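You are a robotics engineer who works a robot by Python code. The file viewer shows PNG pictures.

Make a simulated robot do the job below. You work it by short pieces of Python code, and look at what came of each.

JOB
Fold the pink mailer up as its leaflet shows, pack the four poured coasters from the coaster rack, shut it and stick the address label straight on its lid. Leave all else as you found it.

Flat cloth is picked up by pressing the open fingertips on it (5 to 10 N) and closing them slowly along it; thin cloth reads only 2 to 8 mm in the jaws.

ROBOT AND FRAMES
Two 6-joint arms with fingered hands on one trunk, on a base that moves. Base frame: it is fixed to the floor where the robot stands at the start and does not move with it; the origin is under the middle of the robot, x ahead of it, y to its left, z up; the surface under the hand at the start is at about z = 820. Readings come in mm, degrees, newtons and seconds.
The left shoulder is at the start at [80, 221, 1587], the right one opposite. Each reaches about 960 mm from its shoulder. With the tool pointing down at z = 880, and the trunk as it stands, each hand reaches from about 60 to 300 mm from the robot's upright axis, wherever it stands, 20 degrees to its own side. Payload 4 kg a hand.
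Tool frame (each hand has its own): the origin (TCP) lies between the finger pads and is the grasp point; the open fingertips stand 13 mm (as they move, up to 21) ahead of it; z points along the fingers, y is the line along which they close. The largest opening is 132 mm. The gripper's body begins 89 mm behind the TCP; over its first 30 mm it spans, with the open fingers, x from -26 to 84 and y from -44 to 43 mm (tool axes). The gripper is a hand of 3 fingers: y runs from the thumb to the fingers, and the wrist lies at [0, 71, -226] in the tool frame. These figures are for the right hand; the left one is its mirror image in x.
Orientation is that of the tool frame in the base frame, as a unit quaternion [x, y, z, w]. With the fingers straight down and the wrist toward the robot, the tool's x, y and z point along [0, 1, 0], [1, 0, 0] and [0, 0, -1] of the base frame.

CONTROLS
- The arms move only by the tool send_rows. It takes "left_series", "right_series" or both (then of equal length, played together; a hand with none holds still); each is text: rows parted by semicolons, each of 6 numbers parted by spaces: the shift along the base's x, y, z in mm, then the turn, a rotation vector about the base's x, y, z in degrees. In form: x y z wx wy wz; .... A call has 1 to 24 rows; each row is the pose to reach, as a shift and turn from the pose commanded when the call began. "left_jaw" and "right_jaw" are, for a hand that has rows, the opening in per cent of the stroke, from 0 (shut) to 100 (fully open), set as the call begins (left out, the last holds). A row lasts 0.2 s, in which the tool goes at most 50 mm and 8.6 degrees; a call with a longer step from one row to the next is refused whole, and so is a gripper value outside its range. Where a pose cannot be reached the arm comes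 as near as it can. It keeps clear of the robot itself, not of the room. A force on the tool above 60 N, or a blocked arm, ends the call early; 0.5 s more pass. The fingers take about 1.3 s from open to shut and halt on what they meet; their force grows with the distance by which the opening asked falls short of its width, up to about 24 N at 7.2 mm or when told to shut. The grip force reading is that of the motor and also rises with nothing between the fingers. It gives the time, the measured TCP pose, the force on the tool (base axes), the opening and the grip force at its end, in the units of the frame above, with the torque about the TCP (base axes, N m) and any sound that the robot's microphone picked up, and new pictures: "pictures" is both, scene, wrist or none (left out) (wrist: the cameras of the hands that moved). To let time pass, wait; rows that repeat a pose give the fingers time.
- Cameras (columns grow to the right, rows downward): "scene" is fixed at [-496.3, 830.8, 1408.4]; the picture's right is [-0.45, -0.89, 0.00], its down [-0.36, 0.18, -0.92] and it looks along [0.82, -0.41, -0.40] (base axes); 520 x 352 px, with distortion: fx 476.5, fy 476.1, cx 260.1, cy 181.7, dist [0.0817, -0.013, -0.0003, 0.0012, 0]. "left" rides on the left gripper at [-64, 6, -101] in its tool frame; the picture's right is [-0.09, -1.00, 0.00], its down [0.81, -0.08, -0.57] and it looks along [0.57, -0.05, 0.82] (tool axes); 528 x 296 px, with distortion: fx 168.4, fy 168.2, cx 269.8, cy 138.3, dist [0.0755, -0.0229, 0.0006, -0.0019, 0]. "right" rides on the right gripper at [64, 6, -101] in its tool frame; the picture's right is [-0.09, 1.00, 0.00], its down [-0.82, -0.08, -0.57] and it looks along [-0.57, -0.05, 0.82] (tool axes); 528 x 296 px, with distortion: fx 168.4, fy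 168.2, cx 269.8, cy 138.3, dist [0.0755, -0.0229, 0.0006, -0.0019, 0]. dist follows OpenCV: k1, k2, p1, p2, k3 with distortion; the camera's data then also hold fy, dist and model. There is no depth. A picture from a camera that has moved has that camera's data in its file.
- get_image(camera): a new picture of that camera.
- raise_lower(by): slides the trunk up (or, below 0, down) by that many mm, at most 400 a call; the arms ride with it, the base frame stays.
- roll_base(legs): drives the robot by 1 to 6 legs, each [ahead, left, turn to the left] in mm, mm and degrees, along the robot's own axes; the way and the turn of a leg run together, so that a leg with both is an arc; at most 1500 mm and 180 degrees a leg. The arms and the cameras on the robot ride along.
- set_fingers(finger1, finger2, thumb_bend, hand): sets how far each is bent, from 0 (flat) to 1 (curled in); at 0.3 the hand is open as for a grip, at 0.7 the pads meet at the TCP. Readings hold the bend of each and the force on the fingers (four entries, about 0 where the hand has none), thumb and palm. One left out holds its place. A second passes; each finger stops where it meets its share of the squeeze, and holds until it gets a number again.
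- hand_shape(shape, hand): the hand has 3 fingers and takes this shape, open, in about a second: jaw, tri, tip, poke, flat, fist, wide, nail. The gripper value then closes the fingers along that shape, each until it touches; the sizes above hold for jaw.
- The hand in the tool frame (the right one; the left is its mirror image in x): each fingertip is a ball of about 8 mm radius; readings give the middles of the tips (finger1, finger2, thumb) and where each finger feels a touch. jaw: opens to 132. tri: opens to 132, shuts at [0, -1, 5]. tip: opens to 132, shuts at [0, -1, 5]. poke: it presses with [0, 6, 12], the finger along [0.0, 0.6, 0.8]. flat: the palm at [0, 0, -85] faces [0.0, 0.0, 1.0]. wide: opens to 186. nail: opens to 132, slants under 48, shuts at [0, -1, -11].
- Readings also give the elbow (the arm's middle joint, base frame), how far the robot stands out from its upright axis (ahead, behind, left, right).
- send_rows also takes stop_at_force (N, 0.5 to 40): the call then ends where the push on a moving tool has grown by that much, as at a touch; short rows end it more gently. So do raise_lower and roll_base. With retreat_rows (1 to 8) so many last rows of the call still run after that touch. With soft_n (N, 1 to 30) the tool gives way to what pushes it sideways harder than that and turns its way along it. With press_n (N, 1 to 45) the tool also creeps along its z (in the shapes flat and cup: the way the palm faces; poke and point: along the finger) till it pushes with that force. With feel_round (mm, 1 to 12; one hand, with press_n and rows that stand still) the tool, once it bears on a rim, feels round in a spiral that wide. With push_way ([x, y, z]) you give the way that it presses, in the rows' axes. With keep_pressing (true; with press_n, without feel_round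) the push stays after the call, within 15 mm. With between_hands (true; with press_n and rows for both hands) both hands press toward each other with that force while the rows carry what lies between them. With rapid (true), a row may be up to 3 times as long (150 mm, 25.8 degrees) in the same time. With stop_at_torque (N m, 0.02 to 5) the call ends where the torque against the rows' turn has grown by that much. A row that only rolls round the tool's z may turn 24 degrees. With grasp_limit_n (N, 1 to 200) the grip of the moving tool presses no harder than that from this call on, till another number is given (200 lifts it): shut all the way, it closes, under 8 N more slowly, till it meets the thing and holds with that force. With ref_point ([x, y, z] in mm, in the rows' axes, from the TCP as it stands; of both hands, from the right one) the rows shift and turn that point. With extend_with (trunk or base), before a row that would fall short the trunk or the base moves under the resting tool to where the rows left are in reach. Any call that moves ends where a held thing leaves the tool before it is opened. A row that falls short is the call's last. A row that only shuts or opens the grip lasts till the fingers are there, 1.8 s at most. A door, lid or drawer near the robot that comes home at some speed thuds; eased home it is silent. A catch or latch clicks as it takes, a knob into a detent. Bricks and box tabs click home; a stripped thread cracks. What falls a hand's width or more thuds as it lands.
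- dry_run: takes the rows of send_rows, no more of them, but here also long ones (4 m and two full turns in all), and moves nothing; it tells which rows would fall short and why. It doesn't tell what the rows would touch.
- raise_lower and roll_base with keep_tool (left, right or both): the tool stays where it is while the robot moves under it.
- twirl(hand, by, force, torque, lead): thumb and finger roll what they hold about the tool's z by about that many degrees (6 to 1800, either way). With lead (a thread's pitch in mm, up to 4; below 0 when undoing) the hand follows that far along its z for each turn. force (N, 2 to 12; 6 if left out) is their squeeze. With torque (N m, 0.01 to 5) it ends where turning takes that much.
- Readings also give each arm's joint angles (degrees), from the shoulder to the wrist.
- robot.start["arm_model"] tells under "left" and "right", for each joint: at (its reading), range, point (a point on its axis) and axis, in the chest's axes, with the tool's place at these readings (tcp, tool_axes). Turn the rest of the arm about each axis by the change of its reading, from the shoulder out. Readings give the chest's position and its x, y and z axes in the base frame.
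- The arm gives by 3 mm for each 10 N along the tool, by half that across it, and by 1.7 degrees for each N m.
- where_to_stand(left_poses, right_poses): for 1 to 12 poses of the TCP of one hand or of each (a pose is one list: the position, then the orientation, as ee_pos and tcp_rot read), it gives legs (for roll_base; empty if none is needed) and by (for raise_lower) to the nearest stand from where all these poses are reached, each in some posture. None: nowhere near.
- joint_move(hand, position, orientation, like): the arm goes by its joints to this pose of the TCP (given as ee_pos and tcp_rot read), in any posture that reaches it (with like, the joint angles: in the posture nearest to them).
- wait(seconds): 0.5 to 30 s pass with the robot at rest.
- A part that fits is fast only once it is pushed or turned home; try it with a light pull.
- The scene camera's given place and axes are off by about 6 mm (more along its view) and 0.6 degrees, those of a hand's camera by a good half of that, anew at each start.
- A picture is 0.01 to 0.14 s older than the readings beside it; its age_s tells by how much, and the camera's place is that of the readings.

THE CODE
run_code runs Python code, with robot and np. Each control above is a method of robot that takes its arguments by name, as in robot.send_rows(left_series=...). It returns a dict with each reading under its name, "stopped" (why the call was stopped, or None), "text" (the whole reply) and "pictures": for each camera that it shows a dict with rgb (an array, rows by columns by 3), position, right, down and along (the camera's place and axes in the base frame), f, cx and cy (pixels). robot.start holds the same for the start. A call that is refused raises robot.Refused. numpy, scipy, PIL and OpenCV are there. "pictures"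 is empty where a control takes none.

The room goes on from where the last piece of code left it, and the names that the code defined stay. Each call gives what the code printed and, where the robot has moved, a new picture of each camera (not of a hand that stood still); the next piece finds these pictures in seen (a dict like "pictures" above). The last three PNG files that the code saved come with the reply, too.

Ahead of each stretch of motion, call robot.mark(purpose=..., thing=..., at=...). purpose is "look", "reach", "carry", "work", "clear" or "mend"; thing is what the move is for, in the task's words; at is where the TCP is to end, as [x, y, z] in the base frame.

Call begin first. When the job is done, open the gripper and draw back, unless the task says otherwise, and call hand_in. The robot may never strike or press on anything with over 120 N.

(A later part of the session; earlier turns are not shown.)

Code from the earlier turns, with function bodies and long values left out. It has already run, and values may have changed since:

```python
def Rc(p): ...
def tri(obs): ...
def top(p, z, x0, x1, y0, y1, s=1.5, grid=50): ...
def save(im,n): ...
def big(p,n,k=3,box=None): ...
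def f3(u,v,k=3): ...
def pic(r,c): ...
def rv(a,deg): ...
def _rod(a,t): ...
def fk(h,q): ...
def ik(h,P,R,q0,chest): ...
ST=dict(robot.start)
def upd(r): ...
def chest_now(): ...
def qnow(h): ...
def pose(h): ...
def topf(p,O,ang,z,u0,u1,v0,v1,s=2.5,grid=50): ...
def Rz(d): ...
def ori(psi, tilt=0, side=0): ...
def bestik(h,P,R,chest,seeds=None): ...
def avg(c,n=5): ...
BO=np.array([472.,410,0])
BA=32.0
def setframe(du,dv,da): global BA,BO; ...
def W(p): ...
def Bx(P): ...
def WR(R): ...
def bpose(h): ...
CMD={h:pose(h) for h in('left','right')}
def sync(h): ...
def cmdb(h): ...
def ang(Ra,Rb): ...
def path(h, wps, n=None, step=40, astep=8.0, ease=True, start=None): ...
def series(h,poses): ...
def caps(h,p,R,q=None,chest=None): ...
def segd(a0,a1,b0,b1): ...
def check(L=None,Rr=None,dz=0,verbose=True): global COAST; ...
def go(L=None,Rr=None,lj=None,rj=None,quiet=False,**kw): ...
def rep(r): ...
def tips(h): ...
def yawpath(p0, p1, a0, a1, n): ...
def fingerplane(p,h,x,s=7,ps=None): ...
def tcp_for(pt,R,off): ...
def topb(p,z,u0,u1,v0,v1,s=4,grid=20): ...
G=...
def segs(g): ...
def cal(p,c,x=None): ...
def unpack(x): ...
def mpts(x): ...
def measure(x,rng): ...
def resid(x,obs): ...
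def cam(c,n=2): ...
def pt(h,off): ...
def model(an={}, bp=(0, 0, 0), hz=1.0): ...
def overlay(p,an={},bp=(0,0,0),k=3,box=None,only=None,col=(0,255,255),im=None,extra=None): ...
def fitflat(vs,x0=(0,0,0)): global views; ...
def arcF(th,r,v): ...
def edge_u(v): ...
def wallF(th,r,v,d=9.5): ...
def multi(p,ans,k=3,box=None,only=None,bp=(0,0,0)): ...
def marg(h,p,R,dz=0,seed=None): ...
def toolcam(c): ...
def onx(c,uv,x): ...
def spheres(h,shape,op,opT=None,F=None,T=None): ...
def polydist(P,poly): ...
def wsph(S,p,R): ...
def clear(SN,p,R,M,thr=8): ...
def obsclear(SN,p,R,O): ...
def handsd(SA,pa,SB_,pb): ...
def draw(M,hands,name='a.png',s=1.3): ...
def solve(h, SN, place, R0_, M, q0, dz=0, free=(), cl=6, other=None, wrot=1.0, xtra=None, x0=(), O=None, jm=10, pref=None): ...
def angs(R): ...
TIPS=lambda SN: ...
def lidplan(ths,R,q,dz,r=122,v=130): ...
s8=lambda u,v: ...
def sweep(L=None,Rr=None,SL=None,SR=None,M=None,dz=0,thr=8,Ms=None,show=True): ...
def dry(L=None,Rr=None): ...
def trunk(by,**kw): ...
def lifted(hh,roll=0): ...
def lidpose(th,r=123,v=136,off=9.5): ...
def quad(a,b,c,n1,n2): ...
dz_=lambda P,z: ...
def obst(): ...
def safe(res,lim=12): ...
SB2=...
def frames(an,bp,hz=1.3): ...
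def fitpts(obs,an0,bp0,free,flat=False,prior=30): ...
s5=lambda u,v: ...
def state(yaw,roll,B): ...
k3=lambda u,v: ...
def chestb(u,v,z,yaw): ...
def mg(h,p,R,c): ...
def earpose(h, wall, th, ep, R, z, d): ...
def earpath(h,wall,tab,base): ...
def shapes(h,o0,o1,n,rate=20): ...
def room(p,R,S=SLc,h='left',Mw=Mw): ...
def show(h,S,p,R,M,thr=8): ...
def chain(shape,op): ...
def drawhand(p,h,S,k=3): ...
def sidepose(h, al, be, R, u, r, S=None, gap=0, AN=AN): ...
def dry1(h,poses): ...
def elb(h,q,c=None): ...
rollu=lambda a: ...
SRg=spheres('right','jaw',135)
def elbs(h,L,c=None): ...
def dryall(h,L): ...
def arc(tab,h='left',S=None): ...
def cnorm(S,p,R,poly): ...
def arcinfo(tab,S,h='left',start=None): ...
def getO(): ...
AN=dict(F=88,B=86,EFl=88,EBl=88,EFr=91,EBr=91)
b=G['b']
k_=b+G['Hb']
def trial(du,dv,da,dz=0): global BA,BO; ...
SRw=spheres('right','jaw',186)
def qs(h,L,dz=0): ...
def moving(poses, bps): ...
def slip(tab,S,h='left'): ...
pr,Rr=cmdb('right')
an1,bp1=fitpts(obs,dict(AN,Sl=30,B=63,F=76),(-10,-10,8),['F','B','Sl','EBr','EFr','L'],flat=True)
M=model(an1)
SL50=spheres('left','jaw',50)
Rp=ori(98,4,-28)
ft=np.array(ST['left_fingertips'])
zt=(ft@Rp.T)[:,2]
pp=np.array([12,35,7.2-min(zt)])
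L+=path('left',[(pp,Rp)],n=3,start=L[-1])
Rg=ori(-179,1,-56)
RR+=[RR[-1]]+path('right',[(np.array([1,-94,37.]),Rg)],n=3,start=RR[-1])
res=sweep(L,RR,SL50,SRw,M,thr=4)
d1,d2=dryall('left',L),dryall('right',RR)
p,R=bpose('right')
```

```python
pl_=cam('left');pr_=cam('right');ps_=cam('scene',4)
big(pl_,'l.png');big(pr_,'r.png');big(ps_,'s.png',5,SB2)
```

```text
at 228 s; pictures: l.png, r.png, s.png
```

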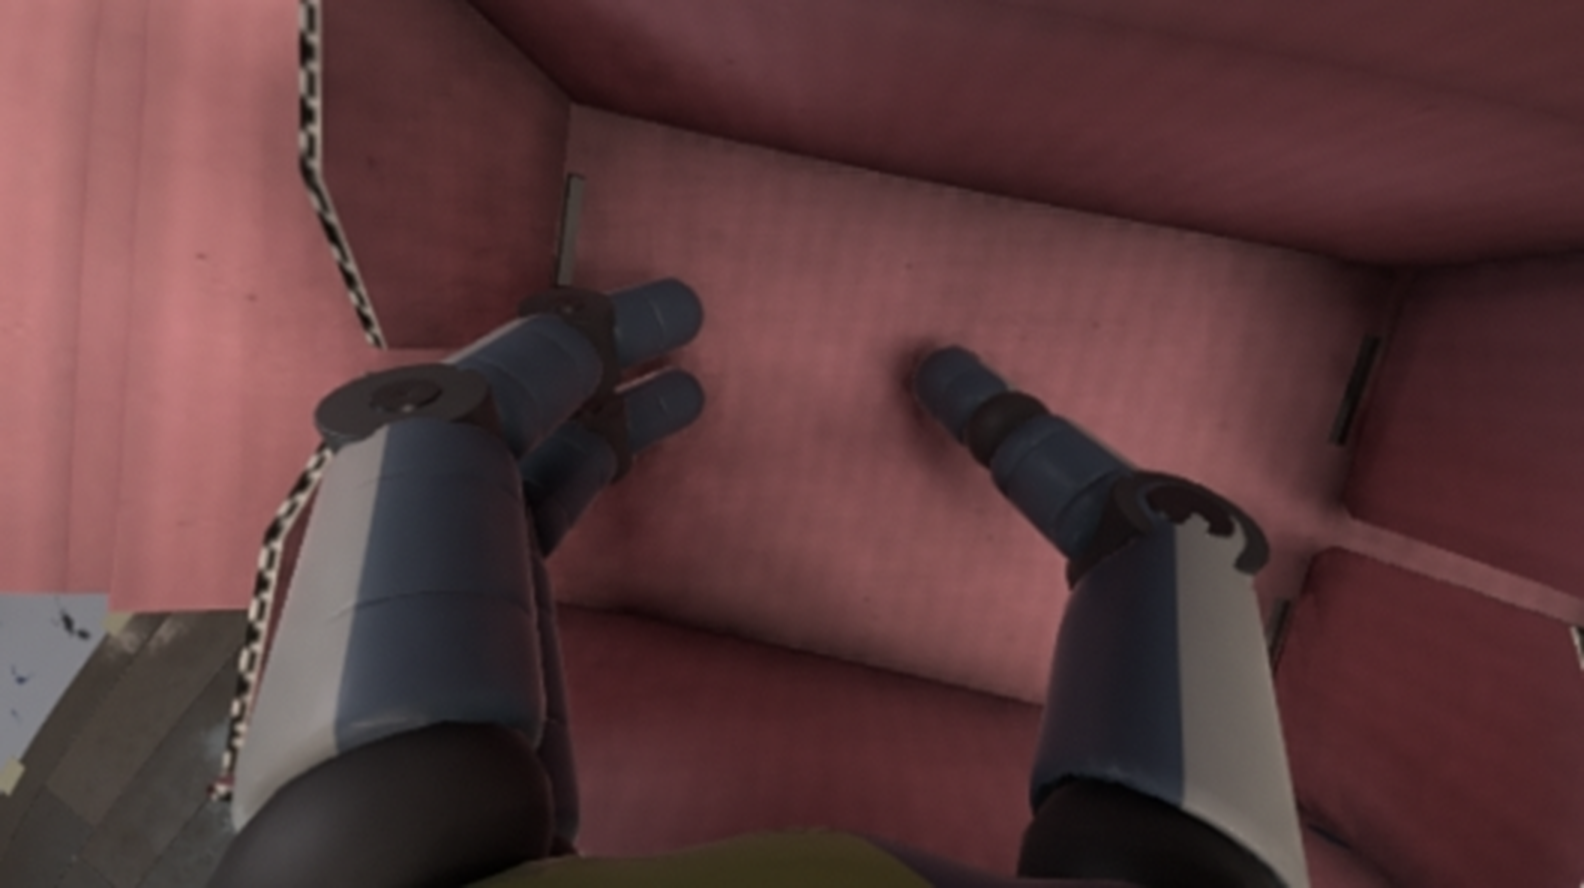

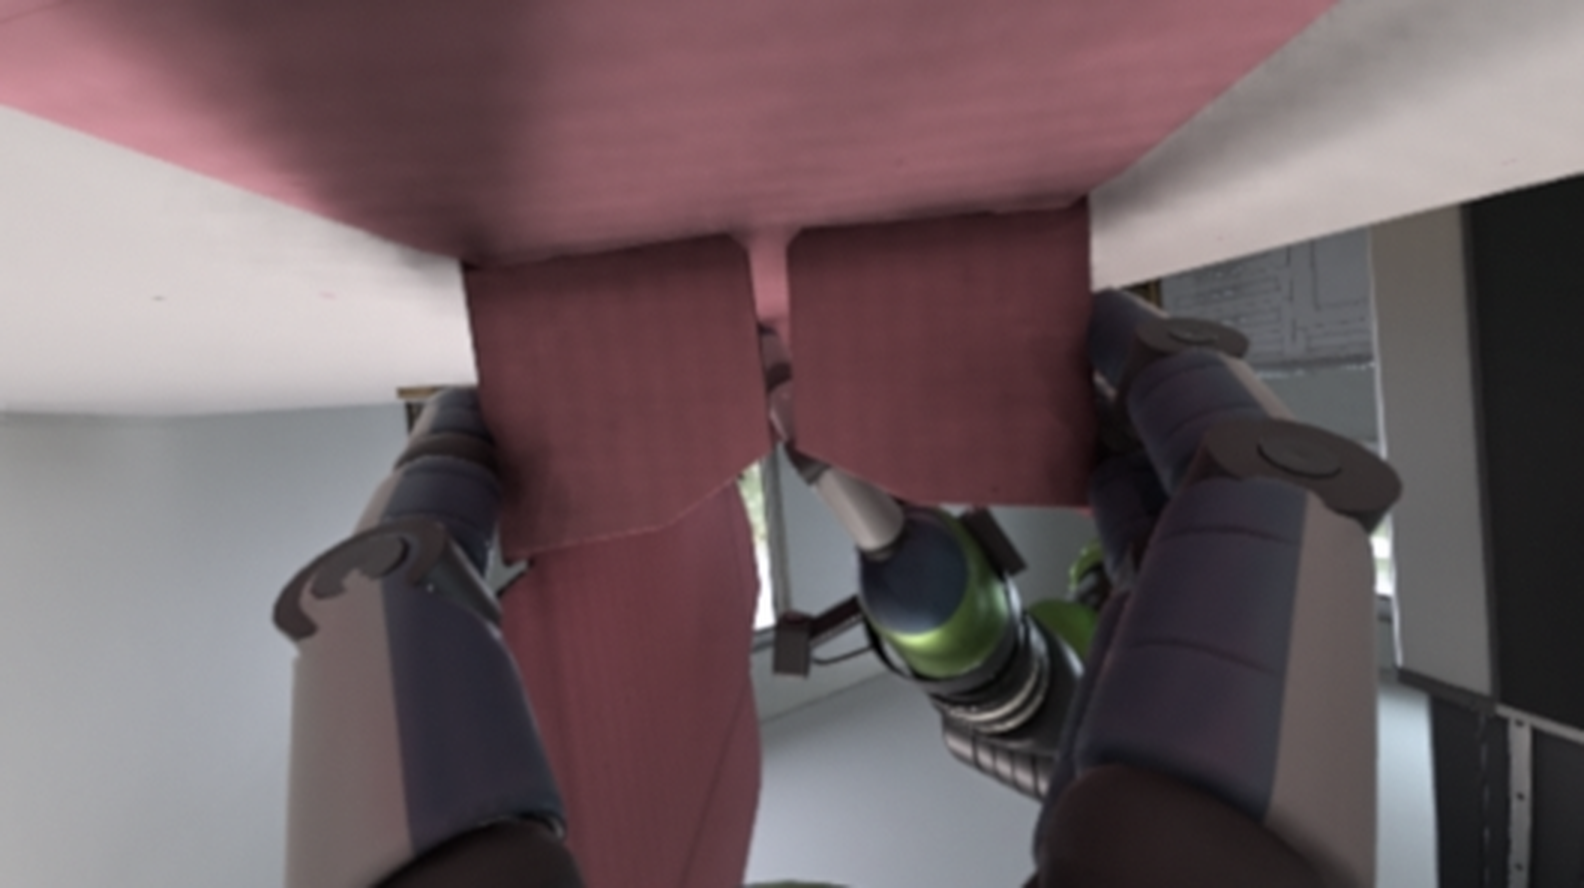

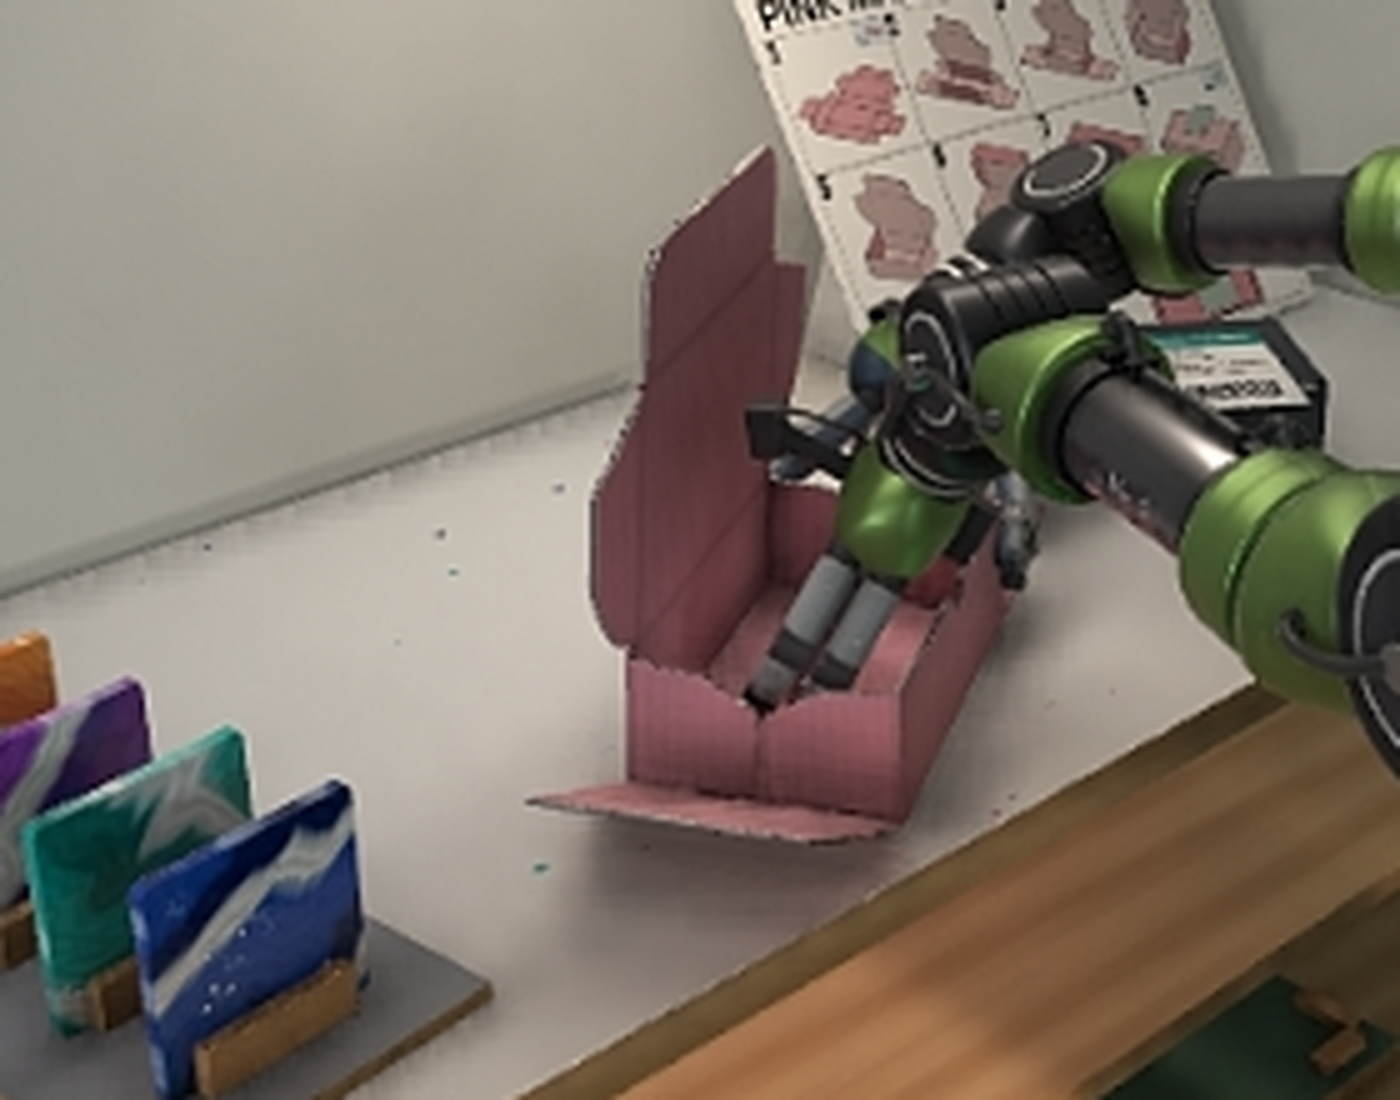

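```python
obs=[(pr_,k3(460,260),'base',b,-107),(pr_,k3(1087,193),'base',-b,-107),
(pr_,k3(504,562),'EBr',132.5,-G['e']),(pr_,k3(772,450),'EBr',b+49,-G['eo']),(pr_,k3(670,524),'EBr',130.3,-143),
(pr_,k3(795,447),'EFr',-b-49,-G['eo']),(pr_,k3(912,502),'EFr',-130.3,-143),(pr_,k3(1090,510),'EFr',-133.5,-G['e']),
(ps_,s5(645,385),'L',G['lid'],G['w']),(ps_,s5(775,262),'L',G['lid'],-G['w']),(ps_,s5(635,645),'L',k_,G['w']),(ps_,s5(526,801),'Il',61,G['so']),(ps_,s5(805,266),'Wr',237,-G['wo']),(ps_,s5(592,495),'Wl',237,G['wo']),(ps_,s5(903,827),'base',-b,108),(ps_,s5(900,693),'F',-134.8,G['e']),
(pl_,k3(572,102),'base',b-1,104),(pl_,k3(577,177),'base',46,102),(pl_,k3(566,284),'base',23,102),(pl_,k3(1372,338),'base',46,-102),(pl_,k3(1338,445),'base',23,-102),(pl_,k3(1283,600),'base',-23,-102),(pl_,k3(109,611),'Sl',-67.5,176.3),(pl_,k3(310,172),'EBl',130.3,143),(pl_,k3(378,347),'EBl',b+49,G['eo']),(pl_,k3(272,532),'EFl',-130.3,143),(pl_,k3(222,797),'EFl',-133.5,105)]
an1,bp1=fitpts(obs,dict(AN,Sl=28,B=92,F=92),(0,0,0),['F','B','Sl','EBr','EFr','EBl','EFl','L'],flat=True)
setframe(*bp1); O=getO(); print(BO,BA); M=model(an1)
for h in CMD: print(h,np.round(bpose(h)[0],1),np.round(cmdb(h)[0],1),angs(bpose(h)[1]))
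save(overlay(ps_,an1,(0,0,0),k=5,box=SB2),'s.png')
```

```text
bp [ 2.3 -0.   1.1] {'F': 92.2, 'B': 92.0, 'EFl': 88.6, 'EBl': 89.1, 'EFr': 86.3, 'EBr': 90.9, 'Sl': 28.4, 'L': 2.4} err [5.  3.7 3.  2.6 0.5 1.7 1.2 1.9 0.7 2.3 0.2 0.6 0.8 0.4 1.  1.1 1.3 3.6
 2.4 3.3 3.4 1.3 0.8 2.4 2.2 0.7 3.5]
[446.56238381 389.15161977   0.        ] 48.32242334707387
left [10.7 33.2 19.6] [10.4 34.9 14.5] [97, 4, -28]
right [ -5.6 -94.2  39.5] [ -3.  -93.9  37. ] [180, 1, -57]
at 228 s; pictures: s.png
```

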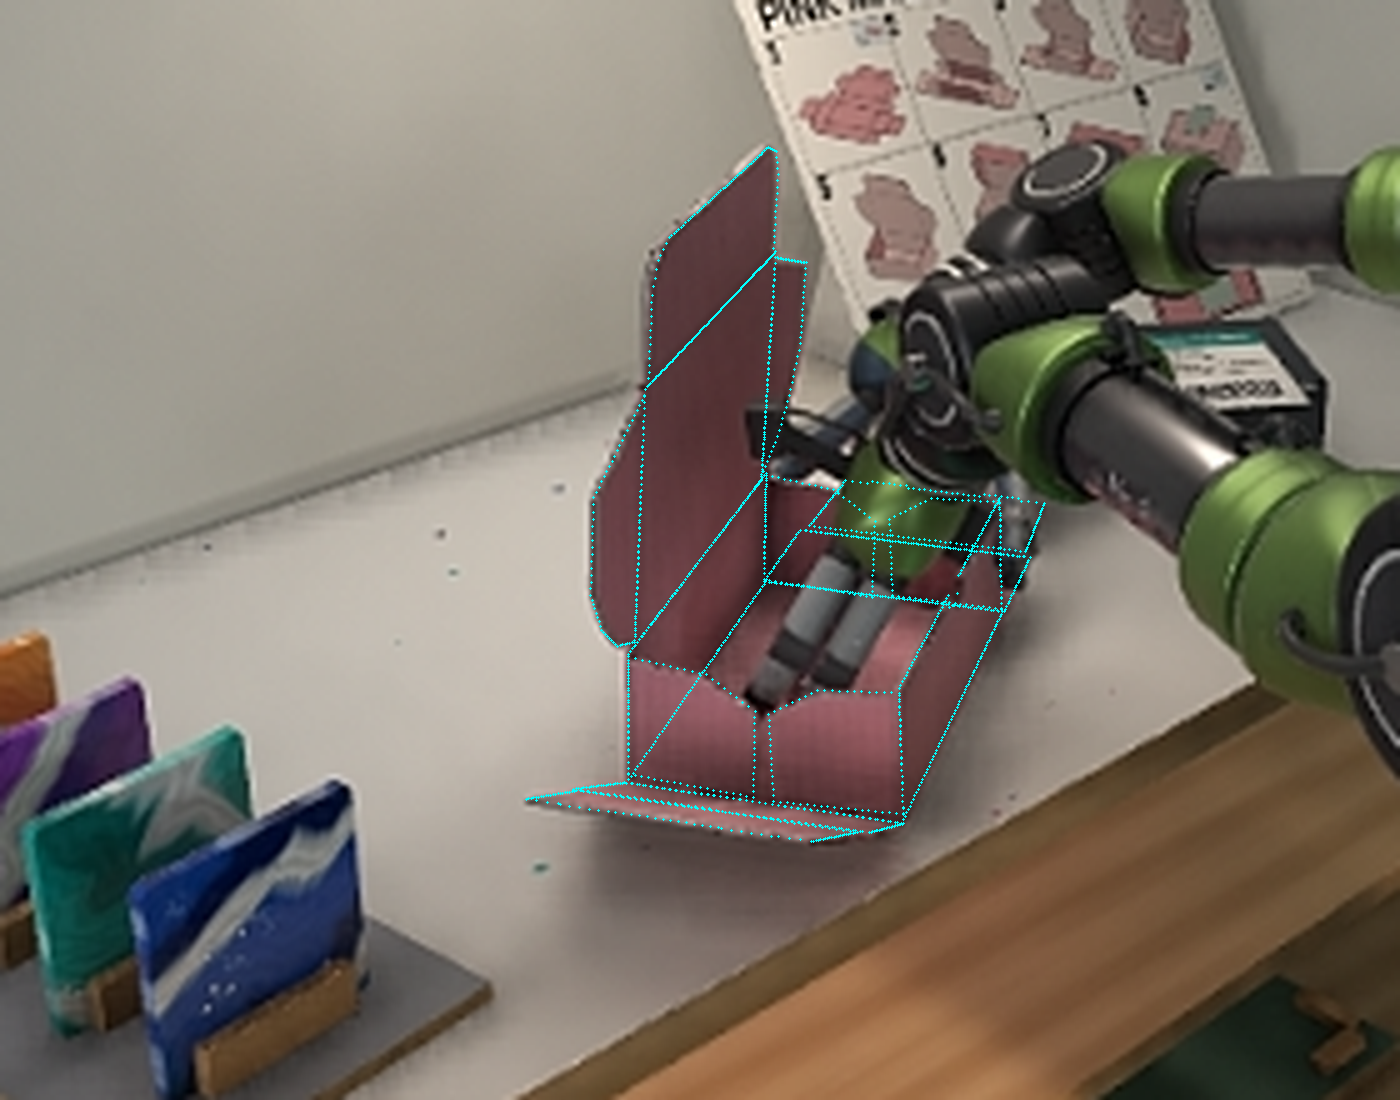

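```python
ch=chest_now(); Rq=ori(92,0,-48); ftb=ft@Rq.T; print(np.round(ftb,1))
pq=np.array([38-ftb[:,0].max(),45,178.])
L=path('left',[(np.array([4,36,75.]),ori(96,3,-30)),(np.array([5,42,140.]),ori(94,1,-40)),(pq,Rq)],step=35,astep=6)
L2=path('left',[(pq+[42,0,-2],Rq)],n=7,start=L[-1])
res=sweep(L,None,SL50,SRg,M,thr=8); print(elbs('left',L+L2)); d1=dryall('left',L+L2); print(d1)
res2=sweep(L2[-1:],None,SL50,SRg,model(dict(an1,L=-14)),thr=8)
if 'every row' in d1 and safe(res):
    robot.mark(purpose='work',thing='pink mailer lid',at=W(L2[-1][0]).tolist())
    r=go(L); r=go(L2,stop_at_force=6)
    ps_=cam('scene',4); save(multi(ps_,[dict(an1,L=-2),dict(an1,L=-12)],k=5,box=SB2,only=['L','T','Wl','B']),'s.png')
```

```text
[[ 10.9  33.5   4.9]
 [ -5.7  32.8 -11.9]
 [  4.5 -33.8  -2.6]]
5 rows {}
  end q {'left': [-30, -11, 120, -4, -49, 125], 'right': [6, 16, 60, 67, -68, 153]}
[(74, 220), (66, 225), (54, 232), (46, 237), (43, 238), (46, 236), (49, 233), (53, 231), (56, 229), (60, 227), (63, 225), (67, 223)]
every row is in reach
1 rows {'l f1tip-L': (-0.9, 0), 'l thtip-L': (3.8, 0), 'l f13-L': (4.8, 0)}
  end q {'left': [-24, -7, 115, 2, -49, 118], 'right': [6, 16, 60, 67, -68, 153]}
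t 229.2 stopped: None chest z 1452.5
  left box [ 23.1  45.7 178. ] err [-4.   0.7  0. ] 0.3 F [ 0.6 -0.5  0.3] open 50.3 ff [0.0, 0.0, 0.0, 0.0, 0.0, 0.1]
  right box [ -3.1 -93.6  39.6] err [-0.1  0.3  2.6] 0.5 F [-1.3 -0.8  4.4] open 129.9 ff [19.5, 11.8, 0.1, 0.0, 27.5, 0.0]
     right_touch: [[12.5, 61.5, 5.4], [-11.3, 60.3, 5.8], [-0.9, -72.0, -9.5]]
     left joints allow a turn about the tool's z of: [90.0, -20.0]
     stops so far: 1, the hardest at 64 N
t 231.4 stopped: None chest z 1452.5
  left box [ 66.7  47.  176.5] err [-2.4  2.   0.5] 0.3 F [-1.8  0.1 -0.2] open 49.8 ff [1.8, 0.0, 0.0, 0.0, 0.0, 0.0]
  right box [ -2.4 -92.9  39.6] err [0.6 1.1 2.6] 0.8 F [0.5 1.  3.3] open 130.0 ff [19.3, 11.1, 0.0, 0.0, 28.6, 0.0]
     left_touch: [[-16.2, 32.7, 13.8], -, -]
     right_touch: [[11.8, 60.2, 4.2], [-10.7, 59.7, 5.9], [-0.5, -72.7, -10.8]]
     left joints allow a turn about the tool's z of: [100.0, -30.0]
     stops so far: 1, the hardest at 64 N
at 231 s; pictures: scene, right, left, s.png
```

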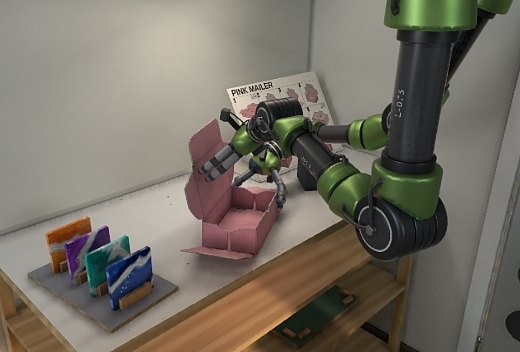

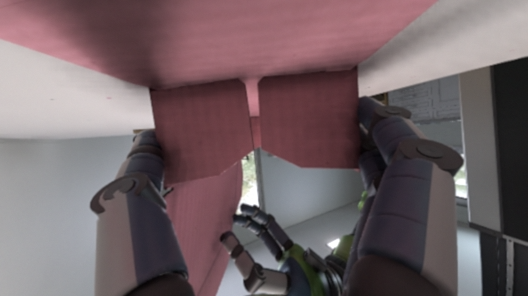

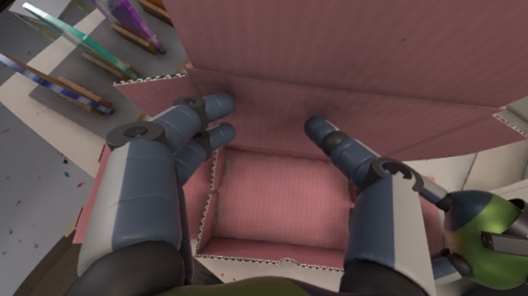

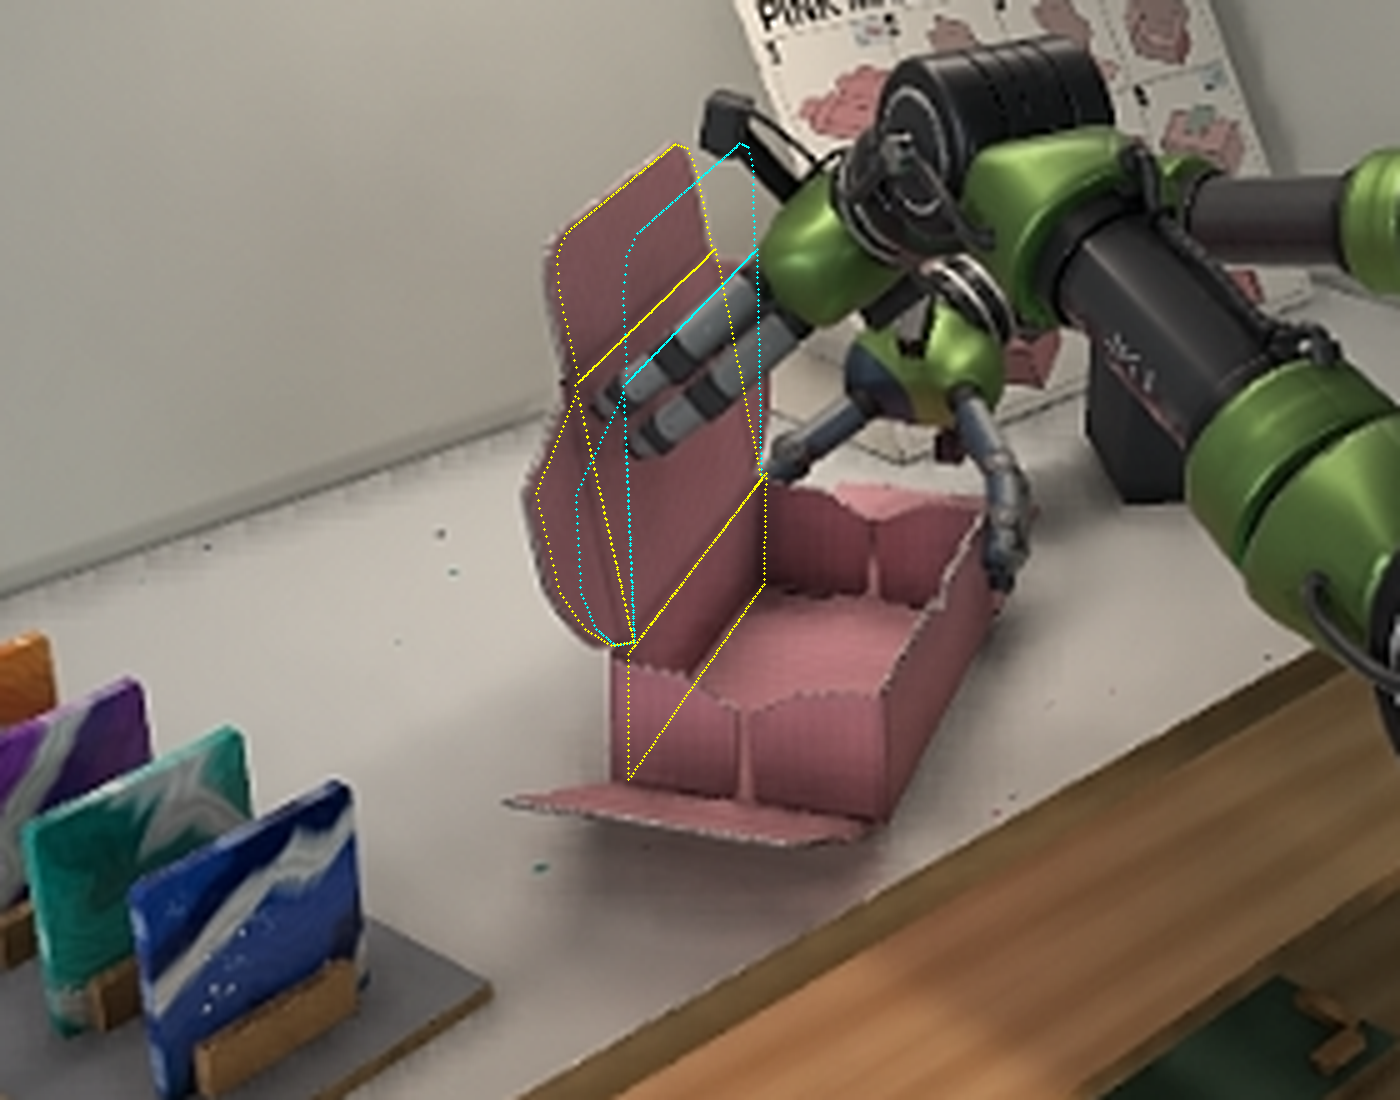

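```python
setframe(3.5,0.5,-1.6); O=getO(); ch=chest_now(); M=model(dict(an1,L=-3))
tgt=(np.array([441,401,0])-BO)@Rz(BA); tg=np.array([tgt[0],tgt[1],40-BA]); print(tg)
Rk=ori(117,-1,-66)
Ll=path('left',[(np.array([15,70,182.]),ori(98,0,-46)),(np.array([-55,200,160.]),ori(113,-2,-54)),(np.array([-77,287,105.]),ori(118,-2,-63)),(np.array([-76,289,42.]),Rk)],step=35,astep=6)
n=len(Ll); s_=np.clip(np.linspace(0,1,n+1)[1:]*1.5-0.15,0,1); s_=s_*s_*(3-2*s_); bps=[tg*x for x in s_]
print([min(clear(SL50,p,R,M,60).items(),key=lambda x:x[1]) for p,R in Ll])
pr,Rr=cmdb('right')
L=moving(Ll,bps); RR=moving([(pr+[0,0,1.5],Rr)]*n,bps)
res=sweep(L,RR,SL50,SRg,{},thr=4); print(elbs('left',L),qs('left',L)[-5:]); d1,d2=dryall('left',L),dryall('right',RR); print(d1,d2)
if 'every row' in d1 and 'every row' in d2 and safe(res):
    robot.mark(purpose='reach',thing='pink mailer left side wall',at=W(L[-1][0]).tolist())
    r=go(L,RR); setframe(*tg); O=getO()
    pl_=cam('left');pr_=cam('right');ps_=cam('scene',4)
    big(pl_,'l.png');big(pr_,'r.png');big(ps_,'s.png',5,SB2)
```

```text
[ 1.32823292 11.57457457 -6.72242335]
Traceback (most recent call last):
  File "code158", line 6, in <module>
    print([min(clear(SL50,p,R,M,60).items(),key=lambda x:x[1]) for p,R in Ll])
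           ~~~^^^^^^^^^^^^^^^^^^^^^^^^^^^^^^^^^^^^^^^^^^^^^^^^
ValueError: min() iterable argument is empty
at 231 s; pictures: none, as the robot has not moved
```

```python
def mincl(S,L,M): return [min(clear(S,p,R,M,200).items(),key=lambda x:x[1]) for p,R in L]
print(mincl(SL50,Ll,M))
pr,Rr=cmdb('right')
L=moving(Ll,bps); RR=moving([(pr+[0,0,1.5],Rr)]*n,bps)
res=sweep(L,RR,SL50,SRg,{},thr=4); print(elbs('left',L),qs('left',L)[-5:]); d1,d2=dryall('left',L),dryall('right',RR); print(d1,d2)
if 'every row' in d1 and 'every row' in d2 and safe(res) and min(x[1] for x in mincl(SL50,Ll,M))>3:
    robot.mark(purpose='reach',thing='pink mailer left side wall',at=W(L[-1][0]).tolist())
    r=go(L,RR); setframe(*tg); O=getO()
    pl_=cam('left');pr_=cam('right');ps_=cam('scene',4)
    big(pl_,'l.png');big(pr_,'r.png');big(ps_,'s.png',5,SB2)
```

```text
[(('f1tip', 'L'), 14.8), (('thtip', 'L'), 39.5), (('thtip', 'L'), 53.4), (('thtip', 'Wl'), 67.2), (('f2tip', 'Il'), 80.6), (('f2tip', 'Il'), 69.5), (('f2tip', 'Il'), 57.9), (('thtip', 'Il'), 46.3), (('thtip', 'Il'), 35.0), (('th2', 'Il'), 11.7), (('th2', 'Il'), 11.5)]
11 rows {'r J7': (13.4, 8), 'l singular': (4.9, 9), 'l J7': (-6.7, 9)}
  end q {'left': [1, -38, 102, -33, 9, 138], 'right': [6, 9, 70, 66, -62, 159]}
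[(45, 235), (21, 250), (-8, 267), (-38, 282), (-68, 293), (-98, 296), (-123, 281), (-140, 255), (-149, 222), (-140, 216), (-125, 214)] [[-17, -39, 126, -21, -22, 137], [-9, -41, 123, -11, -13, 124], [-1, -42, 118, 34, -6, 75], [1, -41, 111, -72, 5, 179], [1, -38, 102, -33, 9, 138]]
left hand would fall short: row 10, 11 (row 10: the arm can't take that pose from this posture; short by 17.0 mm and 1.0 degrees; another posture of the arm reaches the last pose; with extend_with the every row is in reach
at 231 s; pictures: scene
```

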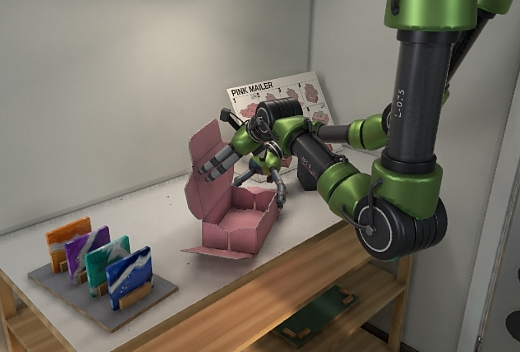

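```python
Rk=ori(117,-3,-66)
for w2,w3 in[((113,-8,-52),(118,-10,-58)),((112,-10,-52),(118,-8,-62)),((112,-6,-50),(117,-6,-58))]:
    Ll=path('left',[(np.array([15,70,182.]),ori(98,0,-46)),(np.array([-55,200,160.]),ori(*w2)),(np.array([-75,283,105.]),ori(*w3)),(np.array([-75,287,44.]),Rk)],step=30,astep=6)
    n=len(Ll); s_=np.clip(np.linspace(0,1,n+1)[1:]*1.5-0.15,0,1); s_=s_*s_*(3-2*s_); bps=[tg*x for x in s_]
    L=moving(Ll,bps); RR=moving([(pr+[0,0,1.5],Rr)]*n,bps)
    print(mincl(SL50,Ll,M)[-3:]); print(elbs('left',L)[-6:],qs('left',L)[-7:]); d1=dryall('left',L); print(d1)
```

```text
[(('thtip', 'Il'), 32.4), (('th2', 'Il'), 9.8), (('th2', 'Il'), 8.6)]
[(-128, 269), (-142, 242), (-148, 210), (-146, 183), (-138, 199), (-125, 213)] [[-20, -37, 130, -14, -27, 138], [-14, -40, 128, -4, -19, 127], [-6, -41, 125, 19, -14, 101], [2, -42, 121, 55, -13, 62], [9, -42, 117, 82, -16, 32], [5, -41, 110, 108, -11, 2], [2, -38, 102, 147, -11, -41]]
every row is in reach
[(('thtip', 'Il'), 31.6), (('th2', 'Il'), 9.0), (('th2', 'Il'), 8.6)]
[(-132, 266), (-143, 245), (-149, 223), (-148, 203), (-138, 208), (-125, 213)] [[-18, -38, 130, -8, -23, 132], [-13, -40, 127, 1, -17, 121], [-7, -42, 124, 19, -11, 100], [-1, -42, 120, 55, -8, 60], [4, -42, 116, 96, -9, 16], [3, -40, 109, 123, -9, -15], [2, -38, 102, 147, -11, -41]]
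every row is in reach
[(('thtip', 'Il'), 30.5), (('th2', 'Il'), 8.8), (('th2', 'Il'), 8.6)]
[(-126, 263), (-139, 240), (-147, 213), (-146, 189), (-138, 202), (-125, 213)] [[-18, -36, 131, -7, -30, 130], [-12, -39, 129, 2, -24, 120], [-5, -41, 126, 17, -19, 101], [2, -42, 123, 41, -16, 74], [8, -42, 118, 67, -15, 45], [5, -41, 111, 99, -10, 9], [2, -38, 102, 147, -11, -41]]
every row is in reach
at 231 s; pictures: scene
```

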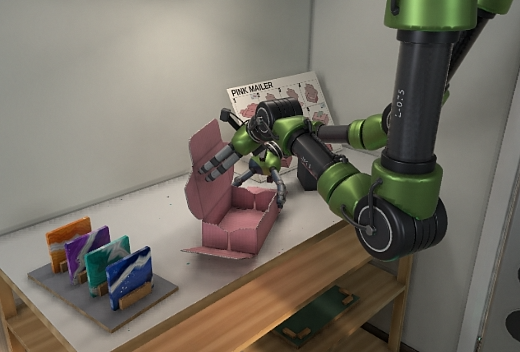

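```python
Rk=ori(116,-3,-65)
Ll=path('left',[(np.array([15,70,182.]),ori(98,0,-46)),(np.array([-55,200,160.]),ori(112,-9,-51)),(np.array([-75,283,105.]),ori(118,-9,-60)),(np.array([-75,287,44.]),Rk)],step=30,astep=6)
n=len(Ll); s_=np.clip(np.linspace(0,1,n+1)[1:]*1.5-0.15,0,1); s_=s_*s_*(3-2*s_); bps=[tg*x for x in s_]
L=moving(Ll,bps); RR=moving([(pr+[0,0,1.5],Rr)]*n,bps)
res=sweep(L,RR,SL50,SRg,{},thr=4); print(elbs('left',L)[-5:],qs('left',L)[-5:]); d1,d2=dryall('left',L),dryall('right',RR); print(d1,d2)
if 'every row' in d1 and 'every row' in d2 and safe(res) and min(x[1] for x in mincl(SL50,Ll,M))>3:
    robot.mark(purpose='reach',thing='pink mailer left side wall',at=W(L[-1][0]).tolist())
    r=go(L,RR); setframe(*tg); O=getO()
    pl_=cam('left');pr_=cam('right');ps_=cam('scene',4)
    big(pl_,'l.png');big(pr_,'r.png');big(ps_,'s.png',5,SB2)
```

```text
13 rows {'r J7': (13.4, 9), 'l singular': (11.4, 9)}
  end q {'left': [5, -38, 103, 128, -13, -22], 'right': [6, 9, 70, 66, -62, 159]}
[(-143, 240), (-149, 215), (-147, 192), (-138, 197), (-126, 202)] [[-5, -41, 125, 23, -14, 96], [1, -42, 121, 55, -11, 61], [7, -42, 116, 87, -13, 26], [6, -41, 110, 107, -12, 2], [5, -38, 103, 128, -13, -22]]
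every row is in reach every row is in reach
t 234.8 stopped: None chest z 1451.1
  left box [-40.9 304.8  42.1] err [-1.3 -0.6 -1.9] 0.4 F [-0.7  3.6  1.3] open 48.0 ff [0.0, 0.1, 0.0, 0.0, 3.7, 0.0]
  right box [-13.1 -82.8  39.9] err [ 0.5 -0.9  1.4] 0.6 F [-0.4 -2.5  0.8] open 130.3 ff [19.1, 11.0, 0.0, 0.0, 28.6, 0.0]
     left_touch: [-, -, [3.8, -44.3, -6.8]]
     right_touch: [[12.6, 60.8, 4.8], [-10.3, 58.5, 6.5], [-1.0, -73.1, -11.5]]
     left joints allow a turn about the tool's z of: [0.0, 0.0]
     right joints allow a turn about the tool's z of: [10.0, -80.0]
     stops so far: 1, the hardest at 64 N
at 235 s; pictures: scene, right, left, l.png, r.png, s.png
```

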